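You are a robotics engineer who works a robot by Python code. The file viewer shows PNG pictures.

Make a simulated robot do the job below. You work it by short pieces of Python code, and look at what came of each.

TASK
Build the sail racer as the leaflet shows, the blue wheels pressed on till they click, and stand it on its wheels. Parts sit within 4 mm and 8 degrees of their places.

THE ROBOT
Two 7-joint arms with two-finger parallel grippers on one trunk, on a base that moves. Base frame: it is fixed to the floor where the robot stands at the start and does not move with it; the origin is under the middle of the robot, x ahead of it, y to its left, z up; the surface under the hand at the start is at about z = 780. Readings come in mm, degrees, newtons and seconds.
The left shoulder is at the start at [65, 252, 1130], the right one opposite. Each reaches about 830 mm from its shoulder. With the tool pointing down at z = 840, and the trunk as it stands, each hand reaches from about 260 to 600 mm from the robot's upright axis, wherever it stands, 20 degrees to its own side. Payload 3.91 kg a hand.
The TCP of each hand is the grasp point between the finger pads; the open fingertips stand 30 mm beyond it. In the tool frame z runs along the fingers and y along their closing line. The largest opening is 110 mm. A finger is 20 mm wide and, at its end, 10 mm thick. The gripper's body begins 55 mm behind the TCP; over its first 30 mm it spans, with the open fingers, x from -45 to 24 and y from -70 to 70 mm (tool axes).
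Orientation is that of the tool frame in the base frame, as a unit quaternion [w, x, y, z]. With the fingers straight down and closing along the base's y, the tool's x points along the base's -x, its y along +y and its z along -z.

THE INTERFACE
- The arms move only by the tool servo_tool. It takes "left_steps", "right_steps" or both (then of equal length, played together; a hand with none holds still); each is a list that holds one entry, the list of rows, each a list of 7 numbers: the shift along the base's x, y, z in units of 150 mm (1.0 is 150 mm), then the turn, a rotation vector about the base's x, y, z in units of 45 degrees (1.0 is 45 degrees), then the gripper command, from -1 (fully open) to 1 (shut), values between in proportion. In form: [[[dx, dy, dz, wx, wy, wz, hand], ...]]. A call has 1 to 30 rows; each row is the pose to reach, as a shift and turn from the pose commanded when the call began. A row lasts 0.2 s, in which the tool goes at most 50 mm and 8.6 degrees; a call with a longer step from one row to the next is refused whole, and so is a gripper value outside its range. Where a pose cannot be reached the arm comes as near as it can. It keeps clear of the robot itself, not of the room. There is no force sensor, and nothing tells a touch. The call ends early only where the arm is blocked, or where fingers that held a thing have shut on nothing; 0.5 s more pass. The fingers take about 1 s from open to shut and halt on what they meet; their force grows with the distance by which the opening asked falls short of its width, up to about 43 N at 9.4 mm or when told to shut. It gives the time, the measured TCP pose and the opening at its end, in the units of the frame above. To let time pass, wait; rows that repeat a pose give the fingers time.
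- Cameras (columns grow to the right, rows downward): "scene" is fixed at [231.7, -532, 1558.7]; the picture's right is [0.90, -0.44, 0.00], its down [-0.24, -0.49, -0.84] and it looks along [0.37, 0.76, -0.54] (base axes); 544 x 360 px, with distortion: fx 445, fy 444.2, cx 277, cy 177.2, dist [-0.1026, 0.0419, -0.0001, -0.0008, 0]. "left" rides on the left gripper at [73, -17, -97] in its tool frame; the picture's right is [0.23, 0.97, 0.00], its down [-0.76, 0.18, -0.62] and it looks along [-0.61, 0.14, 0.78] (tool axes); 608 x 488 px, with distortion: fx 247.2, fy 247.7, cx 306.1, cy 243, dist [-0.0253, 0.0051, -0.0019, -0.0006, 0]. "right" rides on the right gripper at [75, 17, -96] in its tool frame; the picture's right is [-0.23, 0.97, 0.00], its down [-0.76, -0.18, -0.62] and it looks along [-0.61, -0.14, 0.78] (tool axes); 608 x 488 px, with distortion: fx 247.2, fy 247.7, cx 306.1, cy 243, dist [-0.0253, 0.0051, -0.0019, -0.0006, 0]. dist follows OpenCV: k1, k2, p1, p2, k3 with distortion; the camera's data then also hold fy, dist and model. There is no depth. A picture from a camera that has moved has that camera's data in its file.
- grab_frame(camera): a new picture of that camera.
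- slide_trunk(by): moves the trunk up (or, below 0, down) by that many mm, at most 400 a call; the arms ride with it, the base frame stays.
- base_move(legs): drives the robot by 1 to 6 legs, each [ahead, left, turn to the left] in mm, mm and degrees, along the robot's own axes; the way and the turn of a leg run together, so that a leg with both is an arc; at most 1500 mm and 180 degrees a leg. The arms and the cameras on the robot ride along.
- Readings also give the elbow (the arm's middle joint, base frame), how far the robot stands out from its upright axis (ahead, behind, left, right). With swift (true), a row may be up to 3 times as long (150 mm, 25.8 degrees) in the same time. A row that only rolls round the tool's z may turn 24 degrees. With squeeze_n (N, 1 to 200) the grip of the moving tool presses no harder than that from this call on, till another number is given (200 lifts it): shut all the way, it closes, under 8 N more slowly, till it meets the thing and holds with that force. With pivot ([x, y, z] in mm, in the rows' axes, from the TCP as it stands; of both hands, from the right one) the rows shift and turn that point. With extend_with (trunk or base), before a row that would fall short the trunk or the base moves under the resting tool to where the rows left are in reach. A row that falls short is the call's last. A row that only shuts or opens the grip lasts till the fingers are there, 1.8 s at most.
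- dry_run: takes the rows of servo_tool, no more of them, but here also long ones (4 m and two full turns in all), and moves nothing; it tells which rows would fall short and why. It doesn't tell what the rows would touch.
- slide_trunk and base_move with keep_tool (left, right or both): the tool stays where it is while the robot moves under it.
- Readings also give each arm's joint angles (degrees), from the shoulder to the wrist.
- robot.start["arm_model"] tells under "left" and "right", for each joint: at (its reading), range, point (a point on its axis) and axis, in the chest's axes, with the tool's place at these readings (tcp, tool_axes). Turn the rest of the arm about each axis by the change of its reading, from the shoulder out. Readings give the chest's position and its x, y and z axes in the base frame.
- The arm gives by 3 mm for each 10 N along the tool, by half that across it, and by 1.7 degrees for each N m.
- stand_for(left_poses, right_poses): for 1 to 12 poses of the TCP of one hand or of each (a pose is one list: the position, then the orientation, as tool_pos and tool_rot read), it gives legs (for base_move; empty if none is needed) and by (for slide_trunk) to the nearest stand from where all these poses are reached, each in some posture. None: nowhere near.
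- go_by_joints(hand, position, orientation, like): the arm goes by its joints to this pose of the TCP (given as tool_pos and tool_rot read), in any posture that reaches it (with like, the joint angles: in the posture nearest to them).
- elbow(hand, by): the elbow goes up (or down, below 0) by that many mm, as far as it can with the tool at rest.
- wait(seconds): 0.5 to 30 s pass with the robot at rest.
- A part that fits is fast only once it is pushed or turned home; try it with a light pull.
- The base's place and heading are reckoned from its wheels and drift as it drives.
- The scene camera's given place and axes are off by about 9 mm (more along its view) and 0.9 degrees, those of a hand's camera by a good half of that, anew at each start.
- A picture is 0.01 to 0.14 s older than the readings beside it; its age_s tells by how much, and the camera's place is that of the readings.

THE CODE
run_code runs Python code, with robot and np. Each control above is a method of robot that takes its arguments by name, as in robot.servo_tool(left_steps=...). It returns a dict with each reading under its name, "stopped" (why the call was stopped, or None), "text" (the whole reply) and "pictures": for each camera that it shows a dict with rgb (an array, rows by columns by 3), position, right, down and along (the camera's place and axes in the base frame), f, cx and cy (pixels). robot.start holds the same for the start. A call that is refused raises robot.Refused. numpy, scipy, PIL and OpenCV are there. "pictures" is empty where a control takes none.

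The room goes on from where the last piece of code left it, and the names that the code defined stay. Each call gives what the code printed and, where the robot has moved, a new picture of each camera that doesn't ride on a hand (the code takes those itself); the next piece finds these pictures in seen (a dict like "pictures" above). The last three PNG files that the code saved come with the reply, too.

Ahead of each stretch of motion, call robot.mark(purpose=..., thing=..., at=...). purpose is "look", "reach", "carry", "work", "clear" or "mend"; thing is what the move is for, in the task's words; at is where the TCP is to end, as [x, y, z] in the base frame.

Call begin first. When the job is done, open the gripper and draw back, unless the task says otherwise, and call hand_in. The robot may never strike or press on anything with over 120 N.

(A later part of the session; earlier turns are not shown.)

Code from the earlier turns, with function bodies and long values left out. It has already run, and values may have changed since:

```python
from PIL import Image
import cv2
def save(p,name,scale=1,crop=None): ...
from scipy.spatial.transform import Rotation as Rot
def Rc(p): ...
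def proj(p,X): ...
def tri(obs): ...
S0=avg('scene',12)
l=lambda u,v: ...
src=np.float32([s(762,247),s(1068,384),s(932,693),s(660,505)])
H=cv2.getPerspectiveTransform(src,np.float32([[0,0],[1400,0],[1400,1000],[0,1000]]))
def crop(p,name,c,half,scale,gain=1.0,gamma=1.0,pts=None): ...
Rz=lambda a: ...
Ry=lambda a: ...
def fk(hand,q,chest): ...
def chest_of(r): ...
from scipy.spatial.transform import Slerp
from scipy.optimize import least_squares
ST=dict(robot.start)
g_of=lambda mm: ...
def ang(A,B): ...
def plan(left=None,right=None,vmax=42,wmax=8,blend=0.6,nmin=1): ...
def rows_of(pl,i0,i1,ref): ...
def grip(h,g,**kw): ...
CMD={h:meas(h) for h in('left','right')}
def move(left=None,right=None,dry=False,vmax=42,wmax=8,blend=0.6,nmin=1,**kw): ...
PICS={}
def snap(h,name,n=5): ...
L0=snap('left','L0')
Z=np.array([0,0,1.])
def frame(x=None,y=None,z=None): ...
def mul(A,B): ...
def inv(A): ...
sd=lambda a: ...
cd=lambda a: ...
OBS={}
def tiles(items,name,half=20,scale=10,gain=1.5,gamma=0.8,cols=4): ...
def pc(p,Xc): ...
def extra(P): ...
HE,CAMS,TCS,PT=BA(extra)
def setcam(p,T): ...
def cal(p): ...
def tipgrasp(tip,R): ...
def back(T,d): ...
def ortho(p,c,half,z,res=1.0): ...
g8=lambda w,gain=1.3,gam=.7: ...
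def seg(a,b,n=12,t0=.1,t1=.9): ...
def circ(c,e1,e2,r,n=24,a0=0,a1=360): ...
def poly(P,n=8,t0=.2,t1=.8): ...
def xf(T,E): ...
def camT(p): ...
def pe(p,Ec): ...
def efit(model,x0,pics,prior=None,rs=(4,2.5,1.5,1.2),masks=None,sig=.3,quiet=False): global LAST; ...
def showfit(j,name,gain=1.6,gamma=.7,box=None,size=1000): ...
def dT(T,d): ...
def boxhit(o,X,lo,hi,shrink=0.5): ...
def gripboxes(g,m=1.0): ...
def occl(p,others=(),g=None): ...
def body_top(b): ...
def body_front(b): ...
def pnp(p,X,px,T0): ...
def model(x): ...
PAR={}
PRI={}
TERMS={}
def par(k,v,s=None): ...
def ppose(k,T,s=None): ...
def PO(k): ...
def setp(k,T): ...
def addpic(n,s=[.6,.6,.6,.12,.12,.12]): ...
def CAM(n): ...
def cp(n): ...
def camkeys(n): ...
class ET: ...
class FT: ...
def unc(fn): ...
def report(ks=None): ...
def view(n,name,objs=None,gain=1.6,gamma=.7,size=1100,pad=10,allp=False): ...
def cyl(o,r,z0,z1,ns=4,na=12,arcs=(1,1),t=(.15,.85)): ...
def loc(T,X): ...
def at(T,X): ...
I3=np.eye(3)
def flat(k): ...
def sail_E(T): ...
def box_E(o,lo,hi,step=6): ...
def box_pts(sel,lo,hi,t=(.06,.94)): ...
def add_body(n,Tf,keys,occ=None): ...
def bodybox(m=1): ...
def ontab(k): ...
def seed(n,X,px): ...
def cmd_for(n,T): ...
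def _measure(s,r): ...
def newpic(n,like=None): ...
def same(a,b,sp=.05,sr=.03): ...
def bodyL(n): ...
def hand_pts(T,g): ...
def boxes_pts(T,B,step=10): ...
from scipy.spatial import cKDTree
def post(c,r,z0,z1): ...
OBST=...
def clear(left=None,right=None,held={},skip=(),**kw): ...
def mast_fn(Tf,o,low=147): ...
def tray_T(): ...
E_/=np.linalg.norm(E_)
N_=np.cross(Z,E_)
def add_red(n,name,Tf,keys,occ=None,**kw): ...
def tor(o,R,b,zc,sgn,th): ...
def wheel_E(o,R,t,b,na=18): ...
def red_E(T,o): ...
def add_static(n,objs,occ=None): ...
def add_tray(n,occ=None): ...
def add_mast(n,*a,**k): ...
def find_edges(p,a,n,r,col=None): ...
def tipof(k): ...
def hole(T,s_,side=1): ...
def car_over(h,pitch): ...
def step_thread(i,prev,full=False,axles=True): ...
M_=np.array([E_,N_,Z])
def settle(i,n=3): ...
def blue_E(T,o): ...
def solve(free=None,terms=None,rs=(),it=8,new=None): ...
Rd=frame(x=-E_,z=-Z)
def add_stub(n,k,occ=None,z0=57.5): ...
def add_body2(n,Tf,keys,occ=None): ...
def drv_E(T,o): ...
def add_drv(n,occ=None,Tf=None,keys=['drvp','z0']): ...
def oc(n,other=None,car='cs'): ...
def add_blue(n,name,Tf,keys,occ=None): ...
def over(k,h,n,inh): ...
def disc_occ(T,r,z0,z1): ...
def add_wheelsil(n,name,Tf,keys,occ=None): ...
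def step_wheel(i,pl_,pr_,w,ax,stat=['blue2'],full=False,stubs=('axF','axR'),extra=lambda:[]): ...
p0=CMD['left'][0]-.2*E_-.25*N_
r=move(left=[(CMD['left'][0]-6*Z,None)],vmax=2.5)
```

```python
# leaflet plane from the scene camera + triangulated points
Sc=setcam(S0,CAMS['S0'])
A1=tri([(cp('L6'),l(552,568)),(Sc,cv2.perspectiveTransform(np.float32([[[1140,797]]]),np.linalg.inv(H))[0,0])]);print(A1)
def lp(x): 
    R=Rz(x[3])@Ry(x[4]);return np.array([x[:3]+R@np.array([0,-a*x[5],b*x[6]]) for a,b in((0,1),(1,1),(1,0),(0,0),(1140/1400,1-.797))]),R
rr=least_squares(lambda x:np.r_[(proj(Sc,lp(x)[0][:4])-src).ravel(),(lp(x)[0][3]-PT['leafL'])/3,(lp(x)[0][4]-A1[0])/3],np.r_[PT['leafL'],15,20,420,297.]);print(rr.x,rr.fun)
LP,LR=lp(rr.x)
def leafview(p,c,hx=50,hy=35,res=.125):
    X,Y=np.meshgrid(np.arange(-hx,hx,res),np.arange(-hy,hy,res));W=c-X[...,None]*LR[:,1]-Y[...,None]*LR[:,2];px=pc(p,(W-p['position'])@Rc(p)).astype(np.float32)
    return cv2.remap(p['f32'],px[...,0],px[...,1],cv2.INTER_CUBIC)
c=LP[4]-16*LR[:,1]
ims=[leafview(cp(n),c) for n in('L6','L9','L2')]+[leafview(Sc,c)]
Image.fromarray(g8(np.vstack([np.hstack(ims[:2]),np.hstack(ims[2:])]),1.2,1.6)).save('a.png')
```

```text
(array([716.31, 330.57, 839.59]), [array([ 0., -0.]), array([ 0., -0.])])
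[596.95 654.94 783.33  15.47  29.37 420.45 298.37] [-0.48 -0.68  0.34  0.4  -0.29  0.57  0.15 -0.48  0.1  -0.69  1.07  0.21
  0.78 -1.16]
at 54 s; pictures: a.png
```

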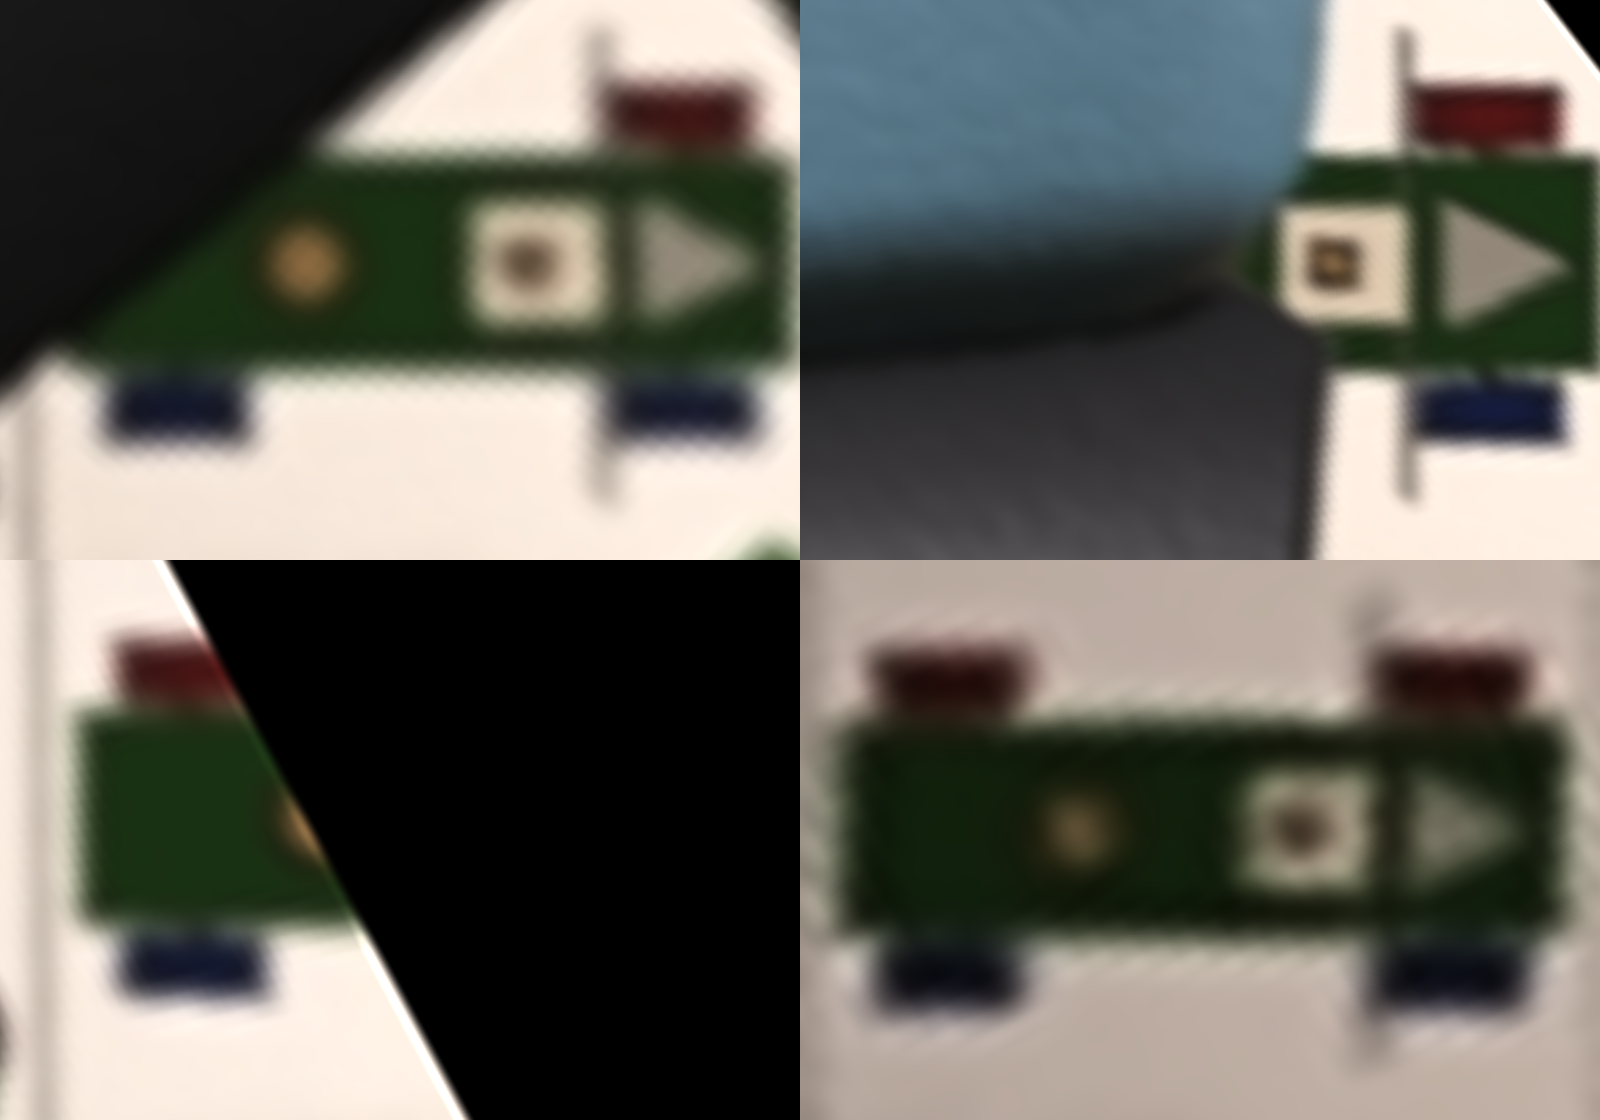

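```python
r=move(left=[(CMD['left'][0]+13.5*Z,None)],vmax=4)
snap('right','R29',8);snap('left','L29',12)
tiles([(PICS[n],(372,130)) for n in('R26','R28','R29')],'b.png',half=55,scale=5,gain=1.8,gamma=.7,cols=3);tiles([(PICS[n],(303,208)) for n in('L26','L28','L29')],'a.png',half=30,scale=9,gain=2.5,gamma=.7,cols=3)
def carnow(n,prev,other,T0,stat=['sail','blue2']):
    newpic(n,prev);k='c_'+n;ppose(k,T0);o=oc(n,other,k)
    ks=add_static(n,stat,o)+add_tray(n,o)+add_mast(n,o);solve(['t_'+n],rs=(4,2.5,1.5),new=ks)
    ks+=add_body2(n,lambda:PO(k),[k],oc(n,other,None));solve([k],rs=(6,4,2.5,1.5),new=ks);report(ks)
    print('front',M_@(hole(PO(k),1)-hole(T0,1)),'rear',M_@(hole(PO(k),-1)-hole(T0,-1)));return k
newpic('L29','L28');carnow('R29','R26','L29',PO('cs'))
```

```text
left rows 5 cmd [332.82 405.36 883.08] meas-cmd [ 0.48 -1.66 -0.58] [-0.26  0.17 -0.28]
left [333.3, 403.7, 882.5] [-0.001, -0.207, 0.978, -0.002] gap 28.8 q [-36.6, 134.2, 48.0, 141.4, 83.7, -61.9, 94.4] elb [215.1, 648.7, 1222.1]
R29 camtcp-cmd [ 1.06 -0.04  0.58] [  9. -30.  -1.] fk-cmd [ 1.95 -0.29  1.26]
L29 camtcp-cmd [ 0.26  0.15 -0.5 ] [-17.  10.   7.] fk-cmd [ 0.32 -0.9   0.92]
tile 0 (317, 75)
tile 1 (317, 75)
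tile 2 (317, 75)
tile 0 (273, 178)
tile 1 (273, 178)
tile 2 (273, 178)
{('R29', 'sail'): (70, 0.11), ('R29', 'blue2'): (84, 0.09), ('R29', 'tray'): (62, 0.15), ('R29', 'mast'): (113, 0.21), ('R29', 'body'): (223, 0.14)}
front [-1.21 -1.08  4.82] rear [-1.28  0.02  1.06]
at 56 s; pictures: scene, b.png, a.png
```

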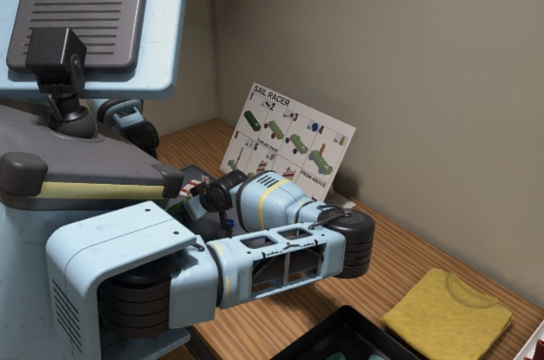

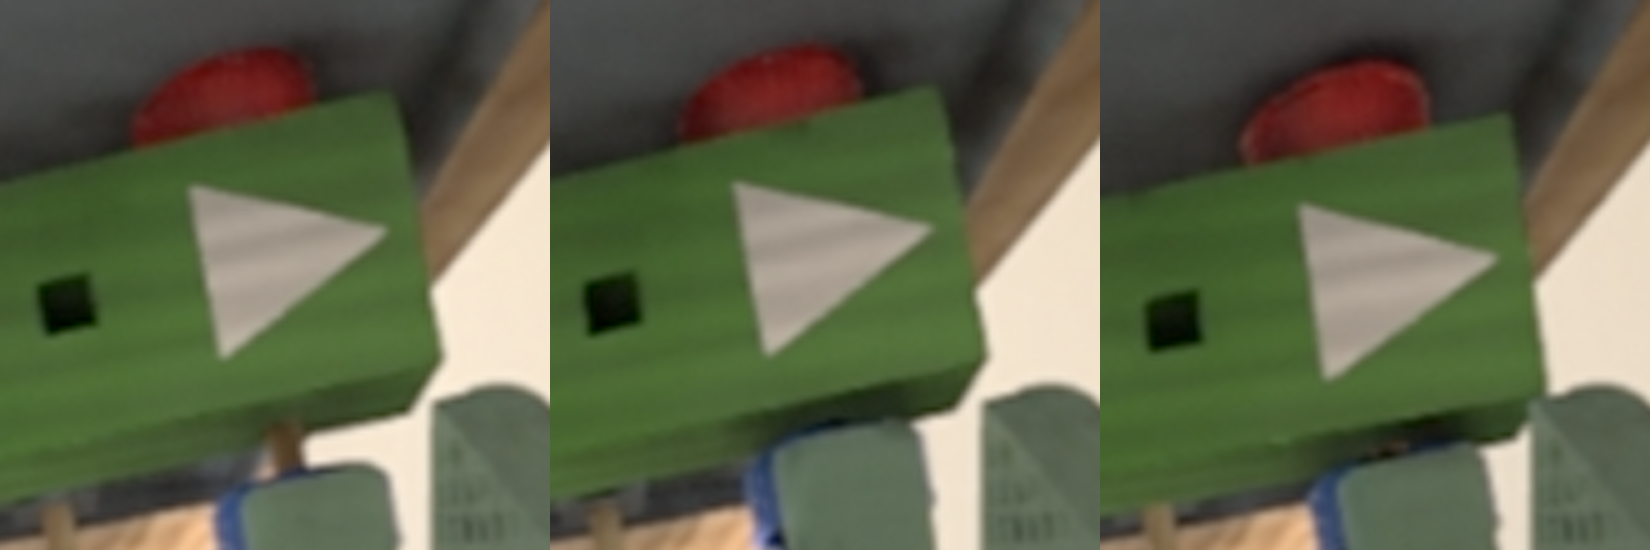

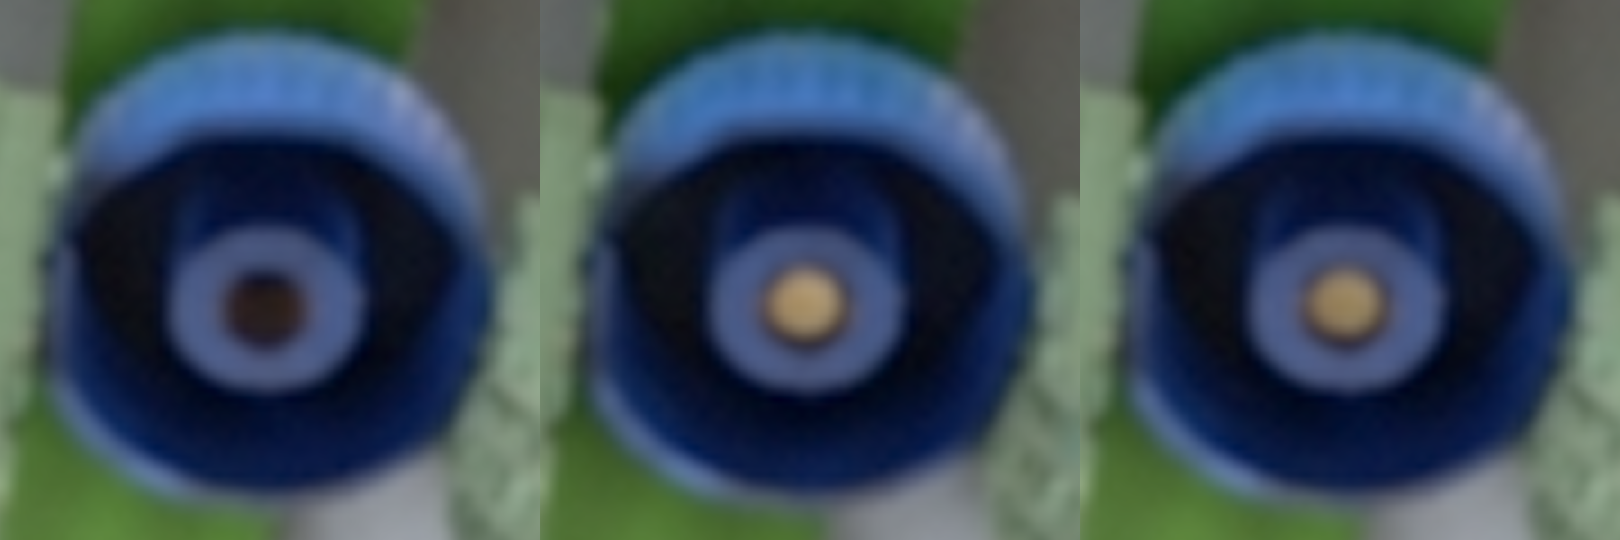

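```python
r=move(left=[(CMD['left'][0]-4.8*Z+.5*N_,None)],vmax=2.5)
robot.mark(purpose='clear',thing='blue wheel',at=(CMD['left'][0]+35*Z).tolist())
grip('left',g_of(44))
OBST['car']=np.vstack([OBST['car'],post(PAR['axF'],14,845,858)])
Tb=cmd_for('L23',(flat('blue2')[0]+(30+2.4)*Z,Rd))
p0=CMD['left'][0]
lw=[(p0+38*Z,None),(p0+48*Z+95*E_-10*N_,None),(Tb[0]+95*Z+15*N_,Tb[1]),(Tb[0]+22*Z,Tb[1])]
rw=[(CMD['right'][0]-95*E_-25*N_,None,g_of(62))]
clear(left=lw,right=rw,vmax=24,blend=.5);move(left=lw,right=rw,dry=True,vmax=24)
```

```text
left rows 4 cmd [332.62 405.82 878.28] meas-cmd [ 1.48 -0.12 -0.18] [-0.23  0.06 -0.28]
left [334.1, 405.7, 878.1] [0.0, -0.207, 0.978, -0.002] gap 28.8 q [-37.2, 134.3, 47.5, 141.1, 82.7, -61.6, 94.5] elb [217.4, 650.7, 1214.4]
left [334.1, 405.7, 878.1] [0.0, -0.207, 0.978, -0.002] gap 44.0 q [-37.2, 134.3, 47.5, 141.1, 82.7, -61.6, 94.6] elb [216.3, 650.7, 1217.0]
{'hands': [30, 32, 38, 44, 34, 33, 35, 29, 41, 36, 22, 17, 24, 30, 33], 'left-z': (26, 14), 'left-driver': (23, 13), 'left-car': (4, 0), 'right-car': (56, 0)}
dry 15 left hand would fall short: row 11, 12, 13, 14, 15 (row 11: joint 1, 2 at its end (1 is at the shoulder); short by 5.0 mm and 0.0 degrees; another posture of the arm reaches the last pose; with extend_with the robot looks for a place from which the rows are in reach)
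at 58 s; pictures: scene
```

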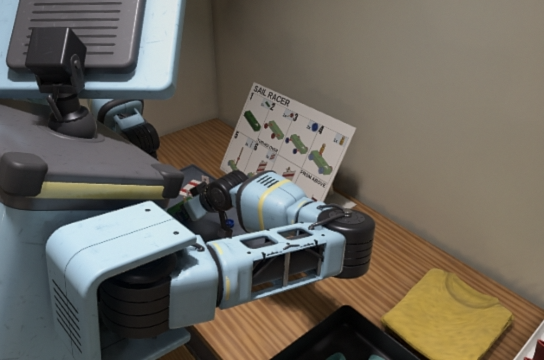

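```python
sph=Rot.random(300,random_state=1).apply([0,0,1.])
def hand_pts(T,g):
    B=[([-26,-70,-115],[24,70,-55]),([-45,-25,-100],[-26,25,-55]),([-38,-38,-160],[38,38,-115]),([45,-35,-135],[92,35,-85]),([-10,g/2,-55],[10,g/2+16,30]),([-10,-g/2-16,-55],[10,-g/2,30])]
    return np.vstack([boxes_pts(T,B),at(T,[0,0,-190])+65*sph])
def camvis(h,T,X,g):
    Xc=loc(mul(T,HE[h]),X);px=pc(L0,Xc);Xt=loc(T,X)[None]
    return Xc[2]>0 and 15<px[0]<593 and 15<px[1]<470 and not any(boxhit(HE[h][0],Xt,lo,hi)[0] for lo,hi in gripboxes(g,3))
res=[]
for yaw in(10,30,50):
    Rr=frame(x=Rz(yaw)@-N_,z=-Z);Tr=[(tipof('axR')+h*Z,Rr) for h in(24,50,66)];tr=cKDTree(np.vstack([hand_pts(T,44) for T in Tr]));tm=cKDTree(np.vstack([OBST['mast'],OBST['car']]))
    for e in(-20,0,20):
        for n_ in(0,30,60,90,120):
            for z in(915,950,1000):
                for ly in(0,-25,-50):
                    T=(flat('axF')[0]*[1,1,0]+e*E_+n_*N_+z*Z,Rz(ly)@Rd);P=hand_pts(T,44);d=tr.query(P)[0].min();dm=tm.query(P)[0].min()
                    sw=np.linalg.norm(at(T,[0,0,-190])-fk('left',ST['left_joint angles'],chest_of(ST))[2][1])
                    if d>24 and dm>20 and sw>264:
                        X=tipof('axR')-5*Z;o=loc(Tr[0],mul(T,HE['left'])[0]);v=camvis('left',T,X,44) and not any(boxhit(o,loc(Tr[0],X-12*Z)[None],lo,hi)[0] for lo,hi in gripboxes(29))
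                        res.append((round(np.linalg.norm(T[0]-CMD['left'][0])+abs(ly)),yaw,e,n_,z,ly,round(d),round(dm),round(sw),v))
for a_ in sorted(res)[:8]:print(a_)
for a_ in [q for q in sorted(res) if q[-1]][:8]:print(a_)
```

```text
(171, 10, 0, 120, 1000, 0, 31, 34, 268, True)
(171, 30, 0, 120, 1000, 0, 31, 34, 268, True)
(171, 50, 0, 120, 1000, 0, 31, 34, 268, True)
(196, 10, 0, 120, 1000, -25, 43, 28, 268, False)
(196, 30, 0, 120, 1000, -25, 43, 28, 268, False)
(196, 50, 0, 120, 1000, -25, 43, 28, 268, False)
(198, 10, 20, 120, 1000, -25, 31, 25, 287, False)
(198, 30, 20, 120, 1000, -25, 31, 25, 287, False)
(171, 10, 0, 120, 1000, 0, 31, 34, 268, True)
(171, 30, 0, 120, 1000, 0, 31, 34, 268, True)
(171, 50, 0, 120, 1000, 0, 31, 34, 268, True)
(221, 10, 0, 120, 1000, -50, 49, 28, 268, True)
(221, 30, 0, 120, 1000, -50, 49, 28, 268, True)
(221, 50, 0, 120, 1000, -50, 49, 28, 268, True)
(223, 10, 20, 120, 1000, -50, 36, 25, 287, True)
(223, 30, 20, 120, 1000, -50, 36, 25, 287, True)
at 58 s; pictures: none, as the robot has not moved
```

```python
Rr=frame(x=Rz(30)@-N_,z=-Z)
Tb=cmd_for('R29',(flat('blue2')[0]+(30+2.4)*Z,Rr))
TLw=(flat('axF')[0]*[1,1,0]+3*E_+120*N_+1000*Z,CMD['left'][1])
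lw=[(CMD['left'][0]+45*Z,None),TLw]
rw=[(Tb[0]+70*Z,Tb[1],g_of(44)),(Tb[0]+22*Z,Tb[1])]
clear(left=lw,right=rw,vmax=22,wmax=7,blend=.5);d=move(left=lw,right=rw,dry=True,vmax=22,wmax=7)
if 'every row' in d['text']:
    robot.mark(purpose='reach',thing='blue wheel',at=Tb[0].tolist())
    r=move(left=lw,right=rw,vmax=22,wmax=7,blend=.5)
    snap('right','R30',8);snap('left','L30',12)
    save(PICS['R30'],'r.png',2);save(PICS['L30'],'l.png',2)
```

```text
{'hands': [32, 37, 41, 54, 70, 86, 101, 110, 114, 119, 128, 137, 143], 'left-mast': (30, 11), 'left-car': (4, 0), 'right-z': (26, 12), 'right-driver': (22, 12), 'right-car': (56, 0)}
dry 13 every row is in reach
left rows 13 cmd [ 286.02  517.28 1000.  ] meas-cmd [-0.92  0.32 -0.2 ] [-0.23  0.06 -0.28]
right rows 13 cmd [517.6  365.11 838.53] meas-cmd [ 1.7  -1.01  1.27] [-0.3   0.1   0.03]
left [285.1, 517.6, 999.8] [0.0, -0.207, 0.978, -0.002] gap 44.0 q [-10.0, 100.8, 47.7, 141.1, 103.1, -89.3, 62.3] elb [24.0, 687.0, 1183.2]
right [519.3, 364.1, 839.8] [0.003, 0.951, -0.31, -0.002] gap 67.5 q [117.4, -8.5, -109.3, 69.5, 97.4, -72.3, -47.0] elb [527.1, 68.8, 1120.7]
R30 camtcp-cmd [-0.18 -0.14  0.39] [ -2. -11.  14.] fk-cmd [ 1.02 -0.73  0.06]
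L30 camtcp-cmd [ 0.13  1.77 -0.94] [-11.  -3.   1.] fk-cmd [-0.62  0.7  -1.66]
at 62 s; pictures: scene, r.png, l.png
```

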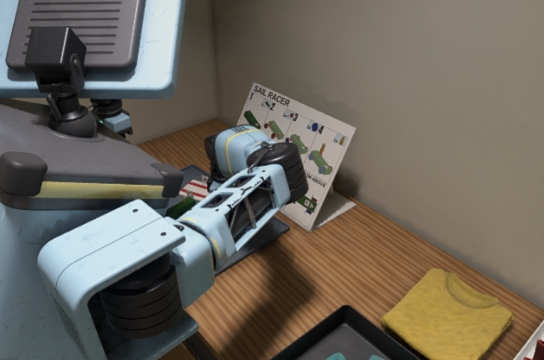

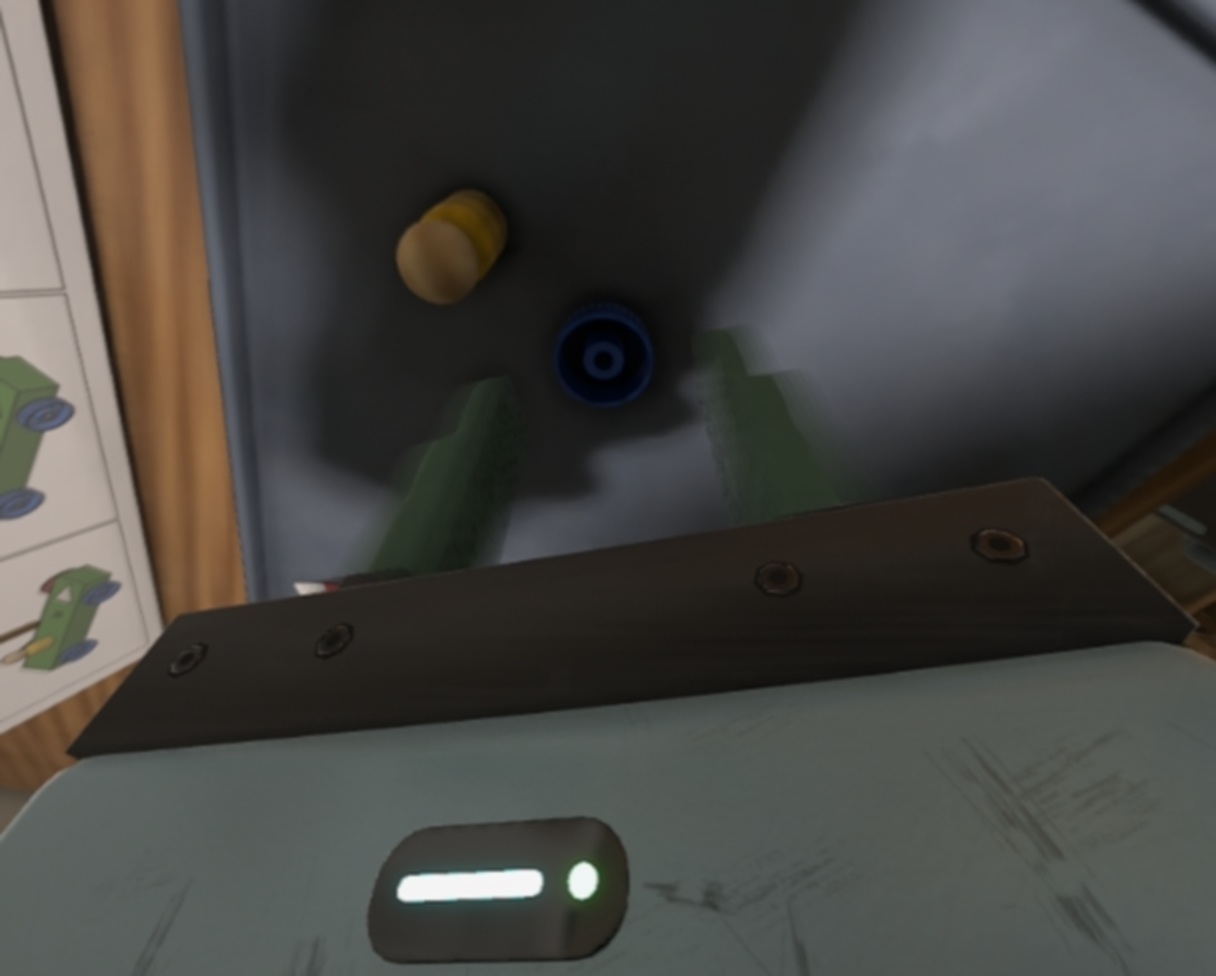

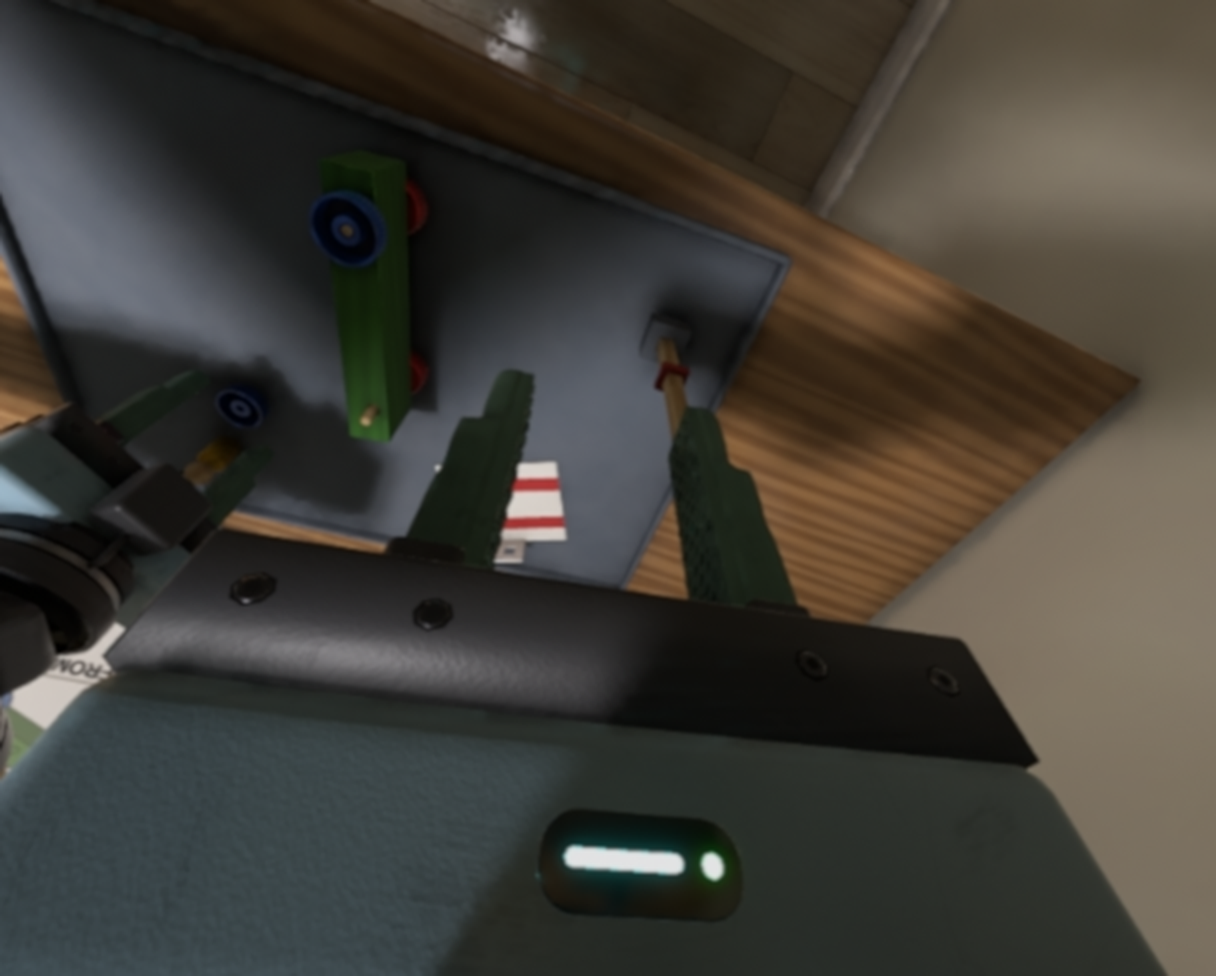

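```python
ST['right_finger_gap']=44.
snap('right','R30',10);snap('left','L30',10);newpic('R30');newpic('L30','L24')
print(tri([(cp('R30'),l(438,261)),(cp('L21'),l(26,595)),(cp('L2'),OBS[('L2','head')]),(cp('L0'),OBS[('L0','head')])]))
ks=add_static('R30',['blue2'])+add_tray('R30');solve(['t_R30'],rs=(4,2.5,1.5),new=ks)
par('drv',[8.7,29,8.7,38]);par('drvp',[567.8,362.3])
ks+=add_drv('R30')+add_drv('L21')+add_drv('L2')+add_drv('L0')+add_drv('L22');solve(['drv','drvp'],rs=(5,3,2,1.5),new=ks);solve(['drv','drvp','t_R30'],rs=(2,1.5),new=ks);report(ks);print(PAR['drv'],PAR['drvp'],PAR['t_R30'])
view('R30','a.png',objs=['drv','blue2'],gain=2.2)
print('wheel in tool',loc(PO('t_R30'),flat('blue2')[0]))
Tb=cmd_for('R30',(flat('blue2')[0]+(30+2.4)*Z,Rr))
d=move(right=[Tb,(Tb[0]+100*Z,None),(tipof('axR')+65*Z,None),(tipof('axR')+12*Z,None)],dry=True,vmax=20)
if 'every row' in d['text']:
    r=move(right=[(Tb[0]+12*Z,Tb[1],g_of(44)),Tb],vmax=7,squeeze_n=200)
    snap('right','R31',10);newpic('R31','R30')
    ks=add_static('R31',['blue2'])+add_tray('R31')+add_drv('R31');solve(['t_R31'],rs=(4,2.5,1.5),new=ks);report(ks)
    w=loc(PO('t_R31'),flat('blue2')[0]);print('wheel in tool',w,np.degrees(PO('t_R31')[1].T@Z))
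    if abs(w[0])<2 and abs(w[1])<1.6 and 30.3<w[2]<34.5:
        grip('right',1);snap('right','R32',12);save(PICS['R32'],'r.png',1.5)
```

```text
R30 camtcp-cmd [-0.18 -0.14  0.39] [ -2. -11.  14.] fk-cmd [ 1.02 -0.73  0.06]
L30 camtcp-cmd [ 0.13  1.77 -0.94] [-11.  -3.   1.] fk-cmd [-0.62  0.7  -1.66]
(array([569.7 , 361.13, 822.46]), [array([-1.9, -0.1]), array([-2.1,  0.8]), array([ 0.6, -0.2]), array([ 0.1, -0.5])])
{('R30', 'blue2'): (88, 0.12), ('R30', 'tray'): (21, 0.25), ('R30', 'drv'): (55, 0.14), ('L21', 'drv'): (12, 0.32), ('L2', 'drv'): (53, 0.39), ('L0', 'drv'): (55, 0.51), ('L22', 'drv'): (7, 0.36)}
[ 8.8  50.61  8.4  36.79] [569.34 361.94] [ 0.22  0.43  0.43  0.03 -0.06  0.07]
a.png px = (188,84)+uv/7
wheel in tool [ 0.72 -0.95 55.22]
dry 17 right hand would fall short: row 12, 13, 14, 15, 16, 17 (row 12: the arm would meet the robot's body; short by 20.0 mm and 0.0 degrees; no clear posture reaches the last pose from here; it does with the base 71.0 mm ahead and 71.0 to the left; it does with the tool turned by [24.0, -18.0, 0.0] degrees about the base axes; with extend_with the robot looks for a place from which the rows are in reach)
at 62 s; pictures: scene, a.png
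```

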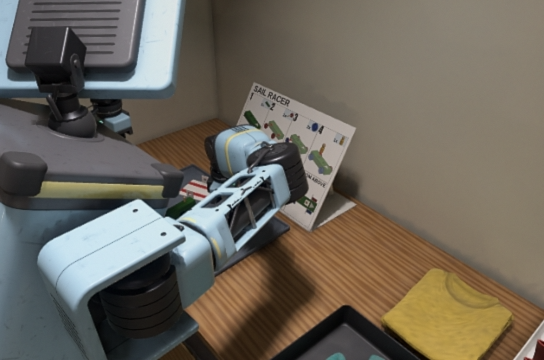

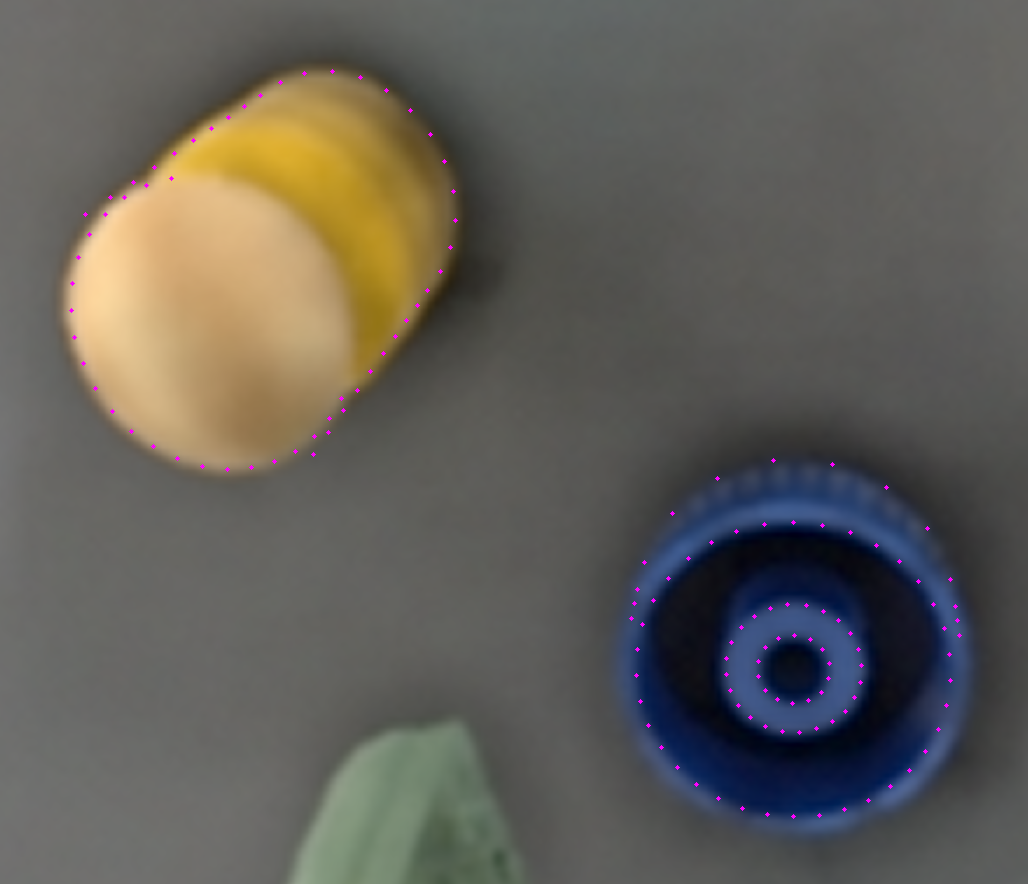

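```python
PAR['drv'][1]=29;PRI['drv'][1][1]=.01
def wheel_grasp(base,yaw,tilt):
    b=Rz(yaw)@-N_;R=frame(x=b,z=-sd(tilt)*b-cd(tilt)*Z)
    corner=np.array(base)+2.5*b+1.3*Z
    return corner-R@np.array([10,0,30.]),R
for yaw in(-30,-50,-70):
    for tilt in(20,27,34):
        G=wheel_grasp(flat('blue2')[0],yaw,tilt);print(yaw,tilt,end=' ')
        pl,n=plan(right=[(G[0]+30*Z,G[1]),G,(G[0]+100*Z,None),wheel_grasp(tipof('axR')+35*Z,yaw,tilt),wheel_grasp(tipof('axR')-20*Z+8*N_,yaw,tilt)],vmax=20)
        print(robot.dry_run(right_steps=[rows_of(pl['right'],max(0,n-30),n,CMD['right'])])['text'][:130])
```

```text
-30 20 every row is in reach
-30 27 every row is in reach
-30 34 every row is in reach
-50 20 every row is in reach
-50 27 every row is in reach
-50 34 every row is in reach
-70 20 right hand would fall short: row 27, 28, 29, 30 (row 27: the arm would meet the robot's body; short by 4.0 mm and 0.0 degrees; no 
-70 27 every row is in reach
-70 34 every row is in reach
at 62 s; pictures: scene
```

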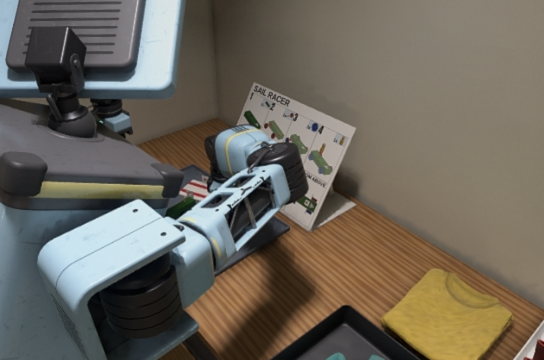

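```python
G=cmd_for('R30',wheel_grasp(flat('blue2')[0],-50,25))
Rm=Slerp([0,1],Rot.from_matrix([CMD['right'][1],G[1]]))
tip0=at(CMD['right'],[0,0,30])
rw=[(*tipgrasp(tip0+24*Z,Rm(.45).as_matrix()),g_of(40)),(G[0]+45*Z,G[1]),(G[0]+16*Z,G[1])]
clear(right=rw,vmax=14,wmax=8,blend=.5)
r=move(right=rw,vmax=14,wmax=8,blend=.5,squeeze_n=200)
snap('right','R31',10);newpic('R31','R30')
ppose('cs2',PO('cs'),[3,3,1,.5,.5,2]);PAR['cs2'][:3]=-.5*E_
ks=add_static('R31',['blue2','sail'])+add_tray('R31',oc('R31',None,'cs2'))+add_drv('R31');solve(['t_R31'],rs=(5,3,2,1.5),new=ks);report(ks)
G=wheel_grasp(flat('blue2')[0],-50,25);print(PO('t_R31')[0]-G[0],ang(PO('t_R31')[1],G[1]),PAR['t_R31'])
save(PICS['R31'],'r.png',2)
```

```text
{'hands': [145, 149, 154, 158, 161, 164, 166, 167, 167, 167, 164, 164, 165, 168, 169], 'right-z': (19, 14), 'right-driver': (4, 12)}
right rows 15 cmd [515.89 359.89 832.03] meas-cmd [3.31 0.51 0.87] [-0.12  0.02  0.22]
right [519.2, 360.4, 832.9] [0.183, -0.517, 0.828, 0.115] gap 40.8 q [117.9, 3.0, -112.1, 93.8, 66.0, -52.6, 58.8] elb [556.8, 11.3, 1122.5]
R31 camtcp-cmd [1.18 0.58 1.78] [ -9. -11.  27.] fk-cmd [2.63 0.21 1.16]
{('R31', 'blue2'): (80, 0.09), ('R31', 'sail'): (39, 0.22), ('R31', 'tray'): (29, 0.23), ('R31', 'drv'): (14, 0.48)}
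[-0.23  1.09 16.16] 0.07812038512336758 [-1.49  0.4   0.09 -0.09 -0.02 -0.05]
at 65 s; pictures: scene, r.png
```

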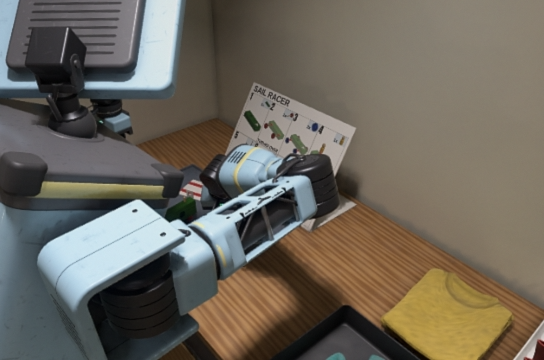

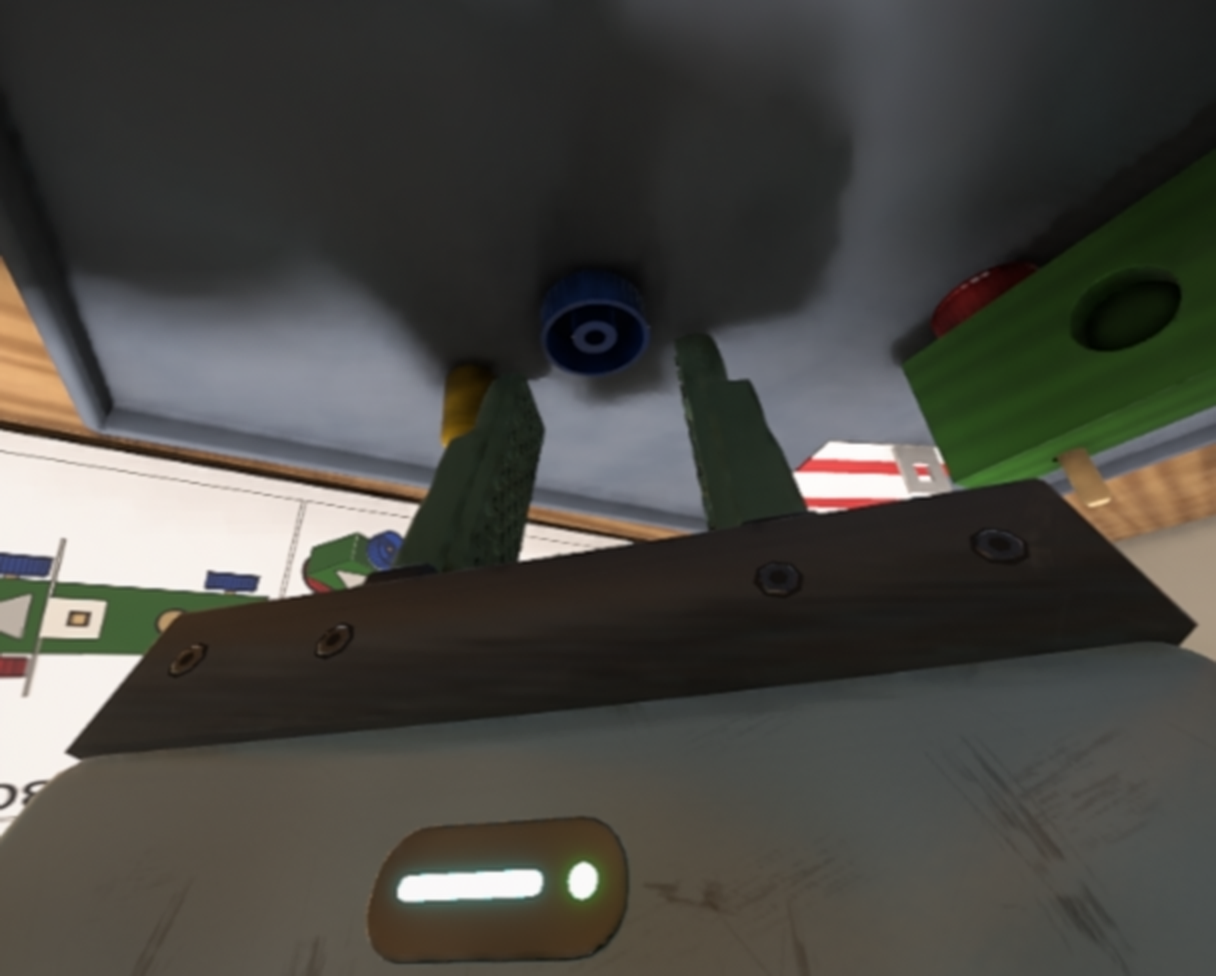

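```python
par('axR2',PAR['axR'],1.5);par('axF2',PAR['axF'],1.5);par('hF',[9.3],1)
fw=lambda:(tipof('axF2')-PAR['hF'][0]*Z,I3)
fwo=lambda:disc_occ(fw(),15.5,-.7,13.4)
o=lambda n,m=None,c='cs2':(lambda:oc(n,m,c)()+fwo())
ks=add_static('L30',['sail','blue2'],o('L30','R30'))+add_tray('L30',o('L30','R30'))+add_mast('L30');solve(['t_L30'],rs=(4,2.5,1.5),new=ks)
ks+=add_body2('L30',lambda:PO('cs2'),['cs2'],fwo)+add_body2('R31',lambda:PO('cs2'),['cs2'])+add_stub('L30','axR2')+add_stub('R31','axR2')+add_blue('L30','fw',fw,['axF2','hF','z0','red'])
solve(['cs2','axR2','axF2'],rs=(4,2.5,1.5),new=ks);solve(['cs2','axR2','axF2','t_L30','t_R31'],rs=(1.5,),new=ks);report(ks)
print(PAR['cs2'],PAR['axR2']-PAR['axR'],PAR['axF2']-PAR['axF'],PAR['t_R31'])
G=wheel_grasp(flat('blue2')[0],-50,25)
P=hand_pts(G,38);print('driver gap',(np.linalg.norm(P[P[:,2]<832][:,:2]-PAR['drvp'],axis=1)-8.9).min())
r=move(right=[(*cmd_for('R31',G),g_of(37))],vmax=5)
snap('right','R32',10);newpic('R32','R31')
ks=add_static('R32',['blue2','sail'],o('R32'))+add_tray('R32',o('R32'))+add_drv('R32')+add_body2('R32',lambda:PO('cs2'),['cs2']);solve(['t_R32'],rs=(4,2.5,1.5),new=ks);report(ks)
w=PO('t_R32')[0]-G[0];print(w)
if np.linalg.norm(w)<2:
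    grip('right',1);snap('right','R33',12);save(PICS['R33'],'r.png',1.5)
```

```text
{('L30', 'sail'): (37, 0.11), ('L30', 'blue2'): (81, 0.35), ('L30', 'tray'): (48, 0.22), ('L30', 'mast'): (67, 0.16), ('L30', 'body'): (143, 0.15), ('R31', 'body'): (85, 0.22), ('L30', 'axR2'): (27, 0.29), ('R31', 'axR2'): (6, 0.11), ('L30', 'fw'): (88, 0.2)}
[ 0.42 -0.26  0.48  0.16  0.58  0.4 ] [-0.41  0.26] [ 0.81 -0.4 ] [-1.52  0.25  0.22 -0.07  0.02  0.04]
driver gap 2.727373923399691
right rows 5 cmd [516.15 358.95 815.74] meas-cmd [ 0.15 -0.55  1.76] [0.01 0.06 0.1 ]
right [516.3, 358.4, 817.5] [0.184, -0.515, 0.829, 0.116] gap 37.7 q [116.9, 2.4, -113.7, 93.1, 64.4, -51.3, 60.2] elb [558.4, 14.5, 1116.7]
R32 camtcp-cmd [-0.47 -0.21  2.08] [-27. -10.  21.] fk-cmd [1.83 0.34 1.98]
{('R32', 'blue2'): (82, 0.15), ('R32', 'sail'): (21, 0.33), ('R32', 'tray'): (19, 0.18), ('R32', 'drv'): (6, 0.87), ('R32', 'body'): (48, 0.2)}
[-1.15 -0.16  0.72]
right [516.3, 358.4, 817.5] [0.184, -0.515, 0.829, 0.116] gap 29.0 q [116.9, 2.4, -113.7, 93.2, 64.4, -51.3, 60.2] elb [558.4, 14.5, 1116.7]
R33 camtcp-cmd [-0.47 -0.19  2.1 ] [-26. -10.  21.] fk-cmd [1.08 0.22 1.93]
at 67 s; pictures: scene, r.png
```

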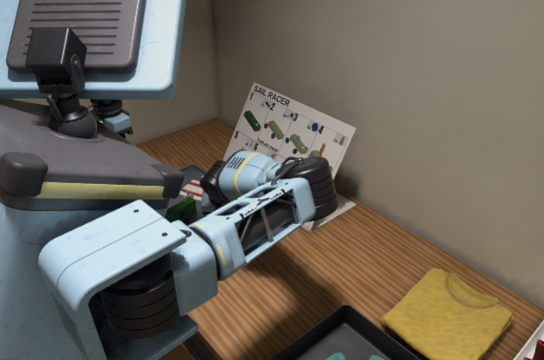

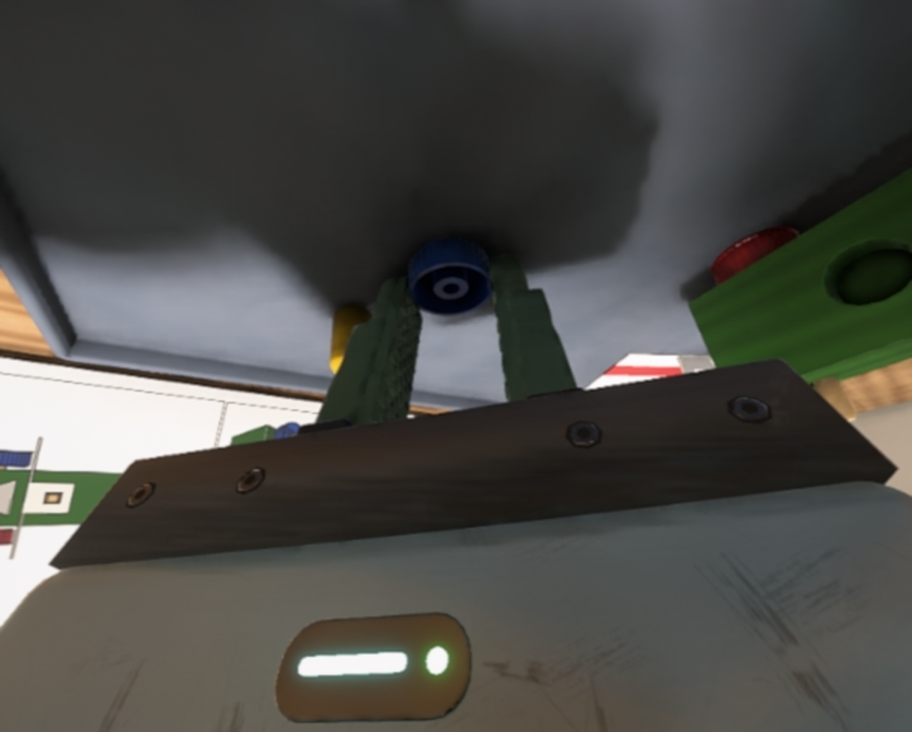

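```python
newpic('R33','R32');par('blue2b',PAR['blue2'])
ks=add_static('R33',['blue2b','sail'],o('R33'))+add_tray('R33',o('R33'))+add_body2('R33',lambda:PO('cs2'),['cs2'])
TERMS[('tie','R33')]=FT(lambda:same(PO('t_R33'),PO('t_R32'),.1,.04),['t_R33','t_R32'])
solve(['t_R33','blue2b'],rs=(2.5,1.5),new=ks);report(ks)
ppose('wR',mul(inv(PO('t_R33')),flat('blue2b')),[2,2,2,1,1,1]);print(PO('wR')[0])
TERMS[('tie','wR')]=FT(lambda:same(mul(inv(PO('t_R33')),flat('blue2b')),PO('wR'),.1,.3),['t_R33','blue2b','z0','wR'])
T=over('axR2',17,'R33',PO('wR'))
rw=[(CMD['right'][0]+90*Z,None),(T[0]+16*Z-25*N_+10*E_,T[1]),T]
clear(right=rw,vmax=20,blend=.5)
robot.mark(purpose='carry',thing='blue wheel',at=over('axR2',0,'R33',PO('wR'))[0].tolist())
r=move(right=rw,vmax=20,blend=.5)
snap('right','R34',10);snap('left','L34',10)
save(PICS['R34'],'r.png',2);save(PICS['L34'],'l.png',2)
```

```text
{('R33', 'blue2b'): (69, 0.12), ('R33', 'sail'): (25, 0.27), ('R33', 'tray'): (19, 0.15), ('R33', 'body'): (48, 0.21)}
[ 7.97 -0.39 33.22]
{'hands': [172, 168, 164, 155, 148, 135, 117, 98, 79, 61, 46, 42, 42], 'right-z': (10, 0), 'right-driver': (21, 1), 'right-car': (16, 12)}
right rows 13 cmd [423.44 441.64 902.47] meas-cmd [0.86 1.16 0.23] [0.01 0.06 0.1 ]
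right [424.3, 442.8, 902.7] [0.184, -0.515, 0.829, 0.116] gap 29.0 q [123.9, -13.8, -105.2, 87.0, 74.0, -60.8, 64.7] elb [505.0, 97.1, 1159.4]
R34 camtcp-cmd [0.29 0.22 0.75] [-12.   3.   9.] fk-cmd [1.68 1.15 1.09]
L34 camtcp-cmd [ 0.13  1.78 -0.94] [-10.  -2.   0.] fk-cmd [ 0.55  1.62 -1.68]
at 70 s; pictures: scene, r.png, l.png
```

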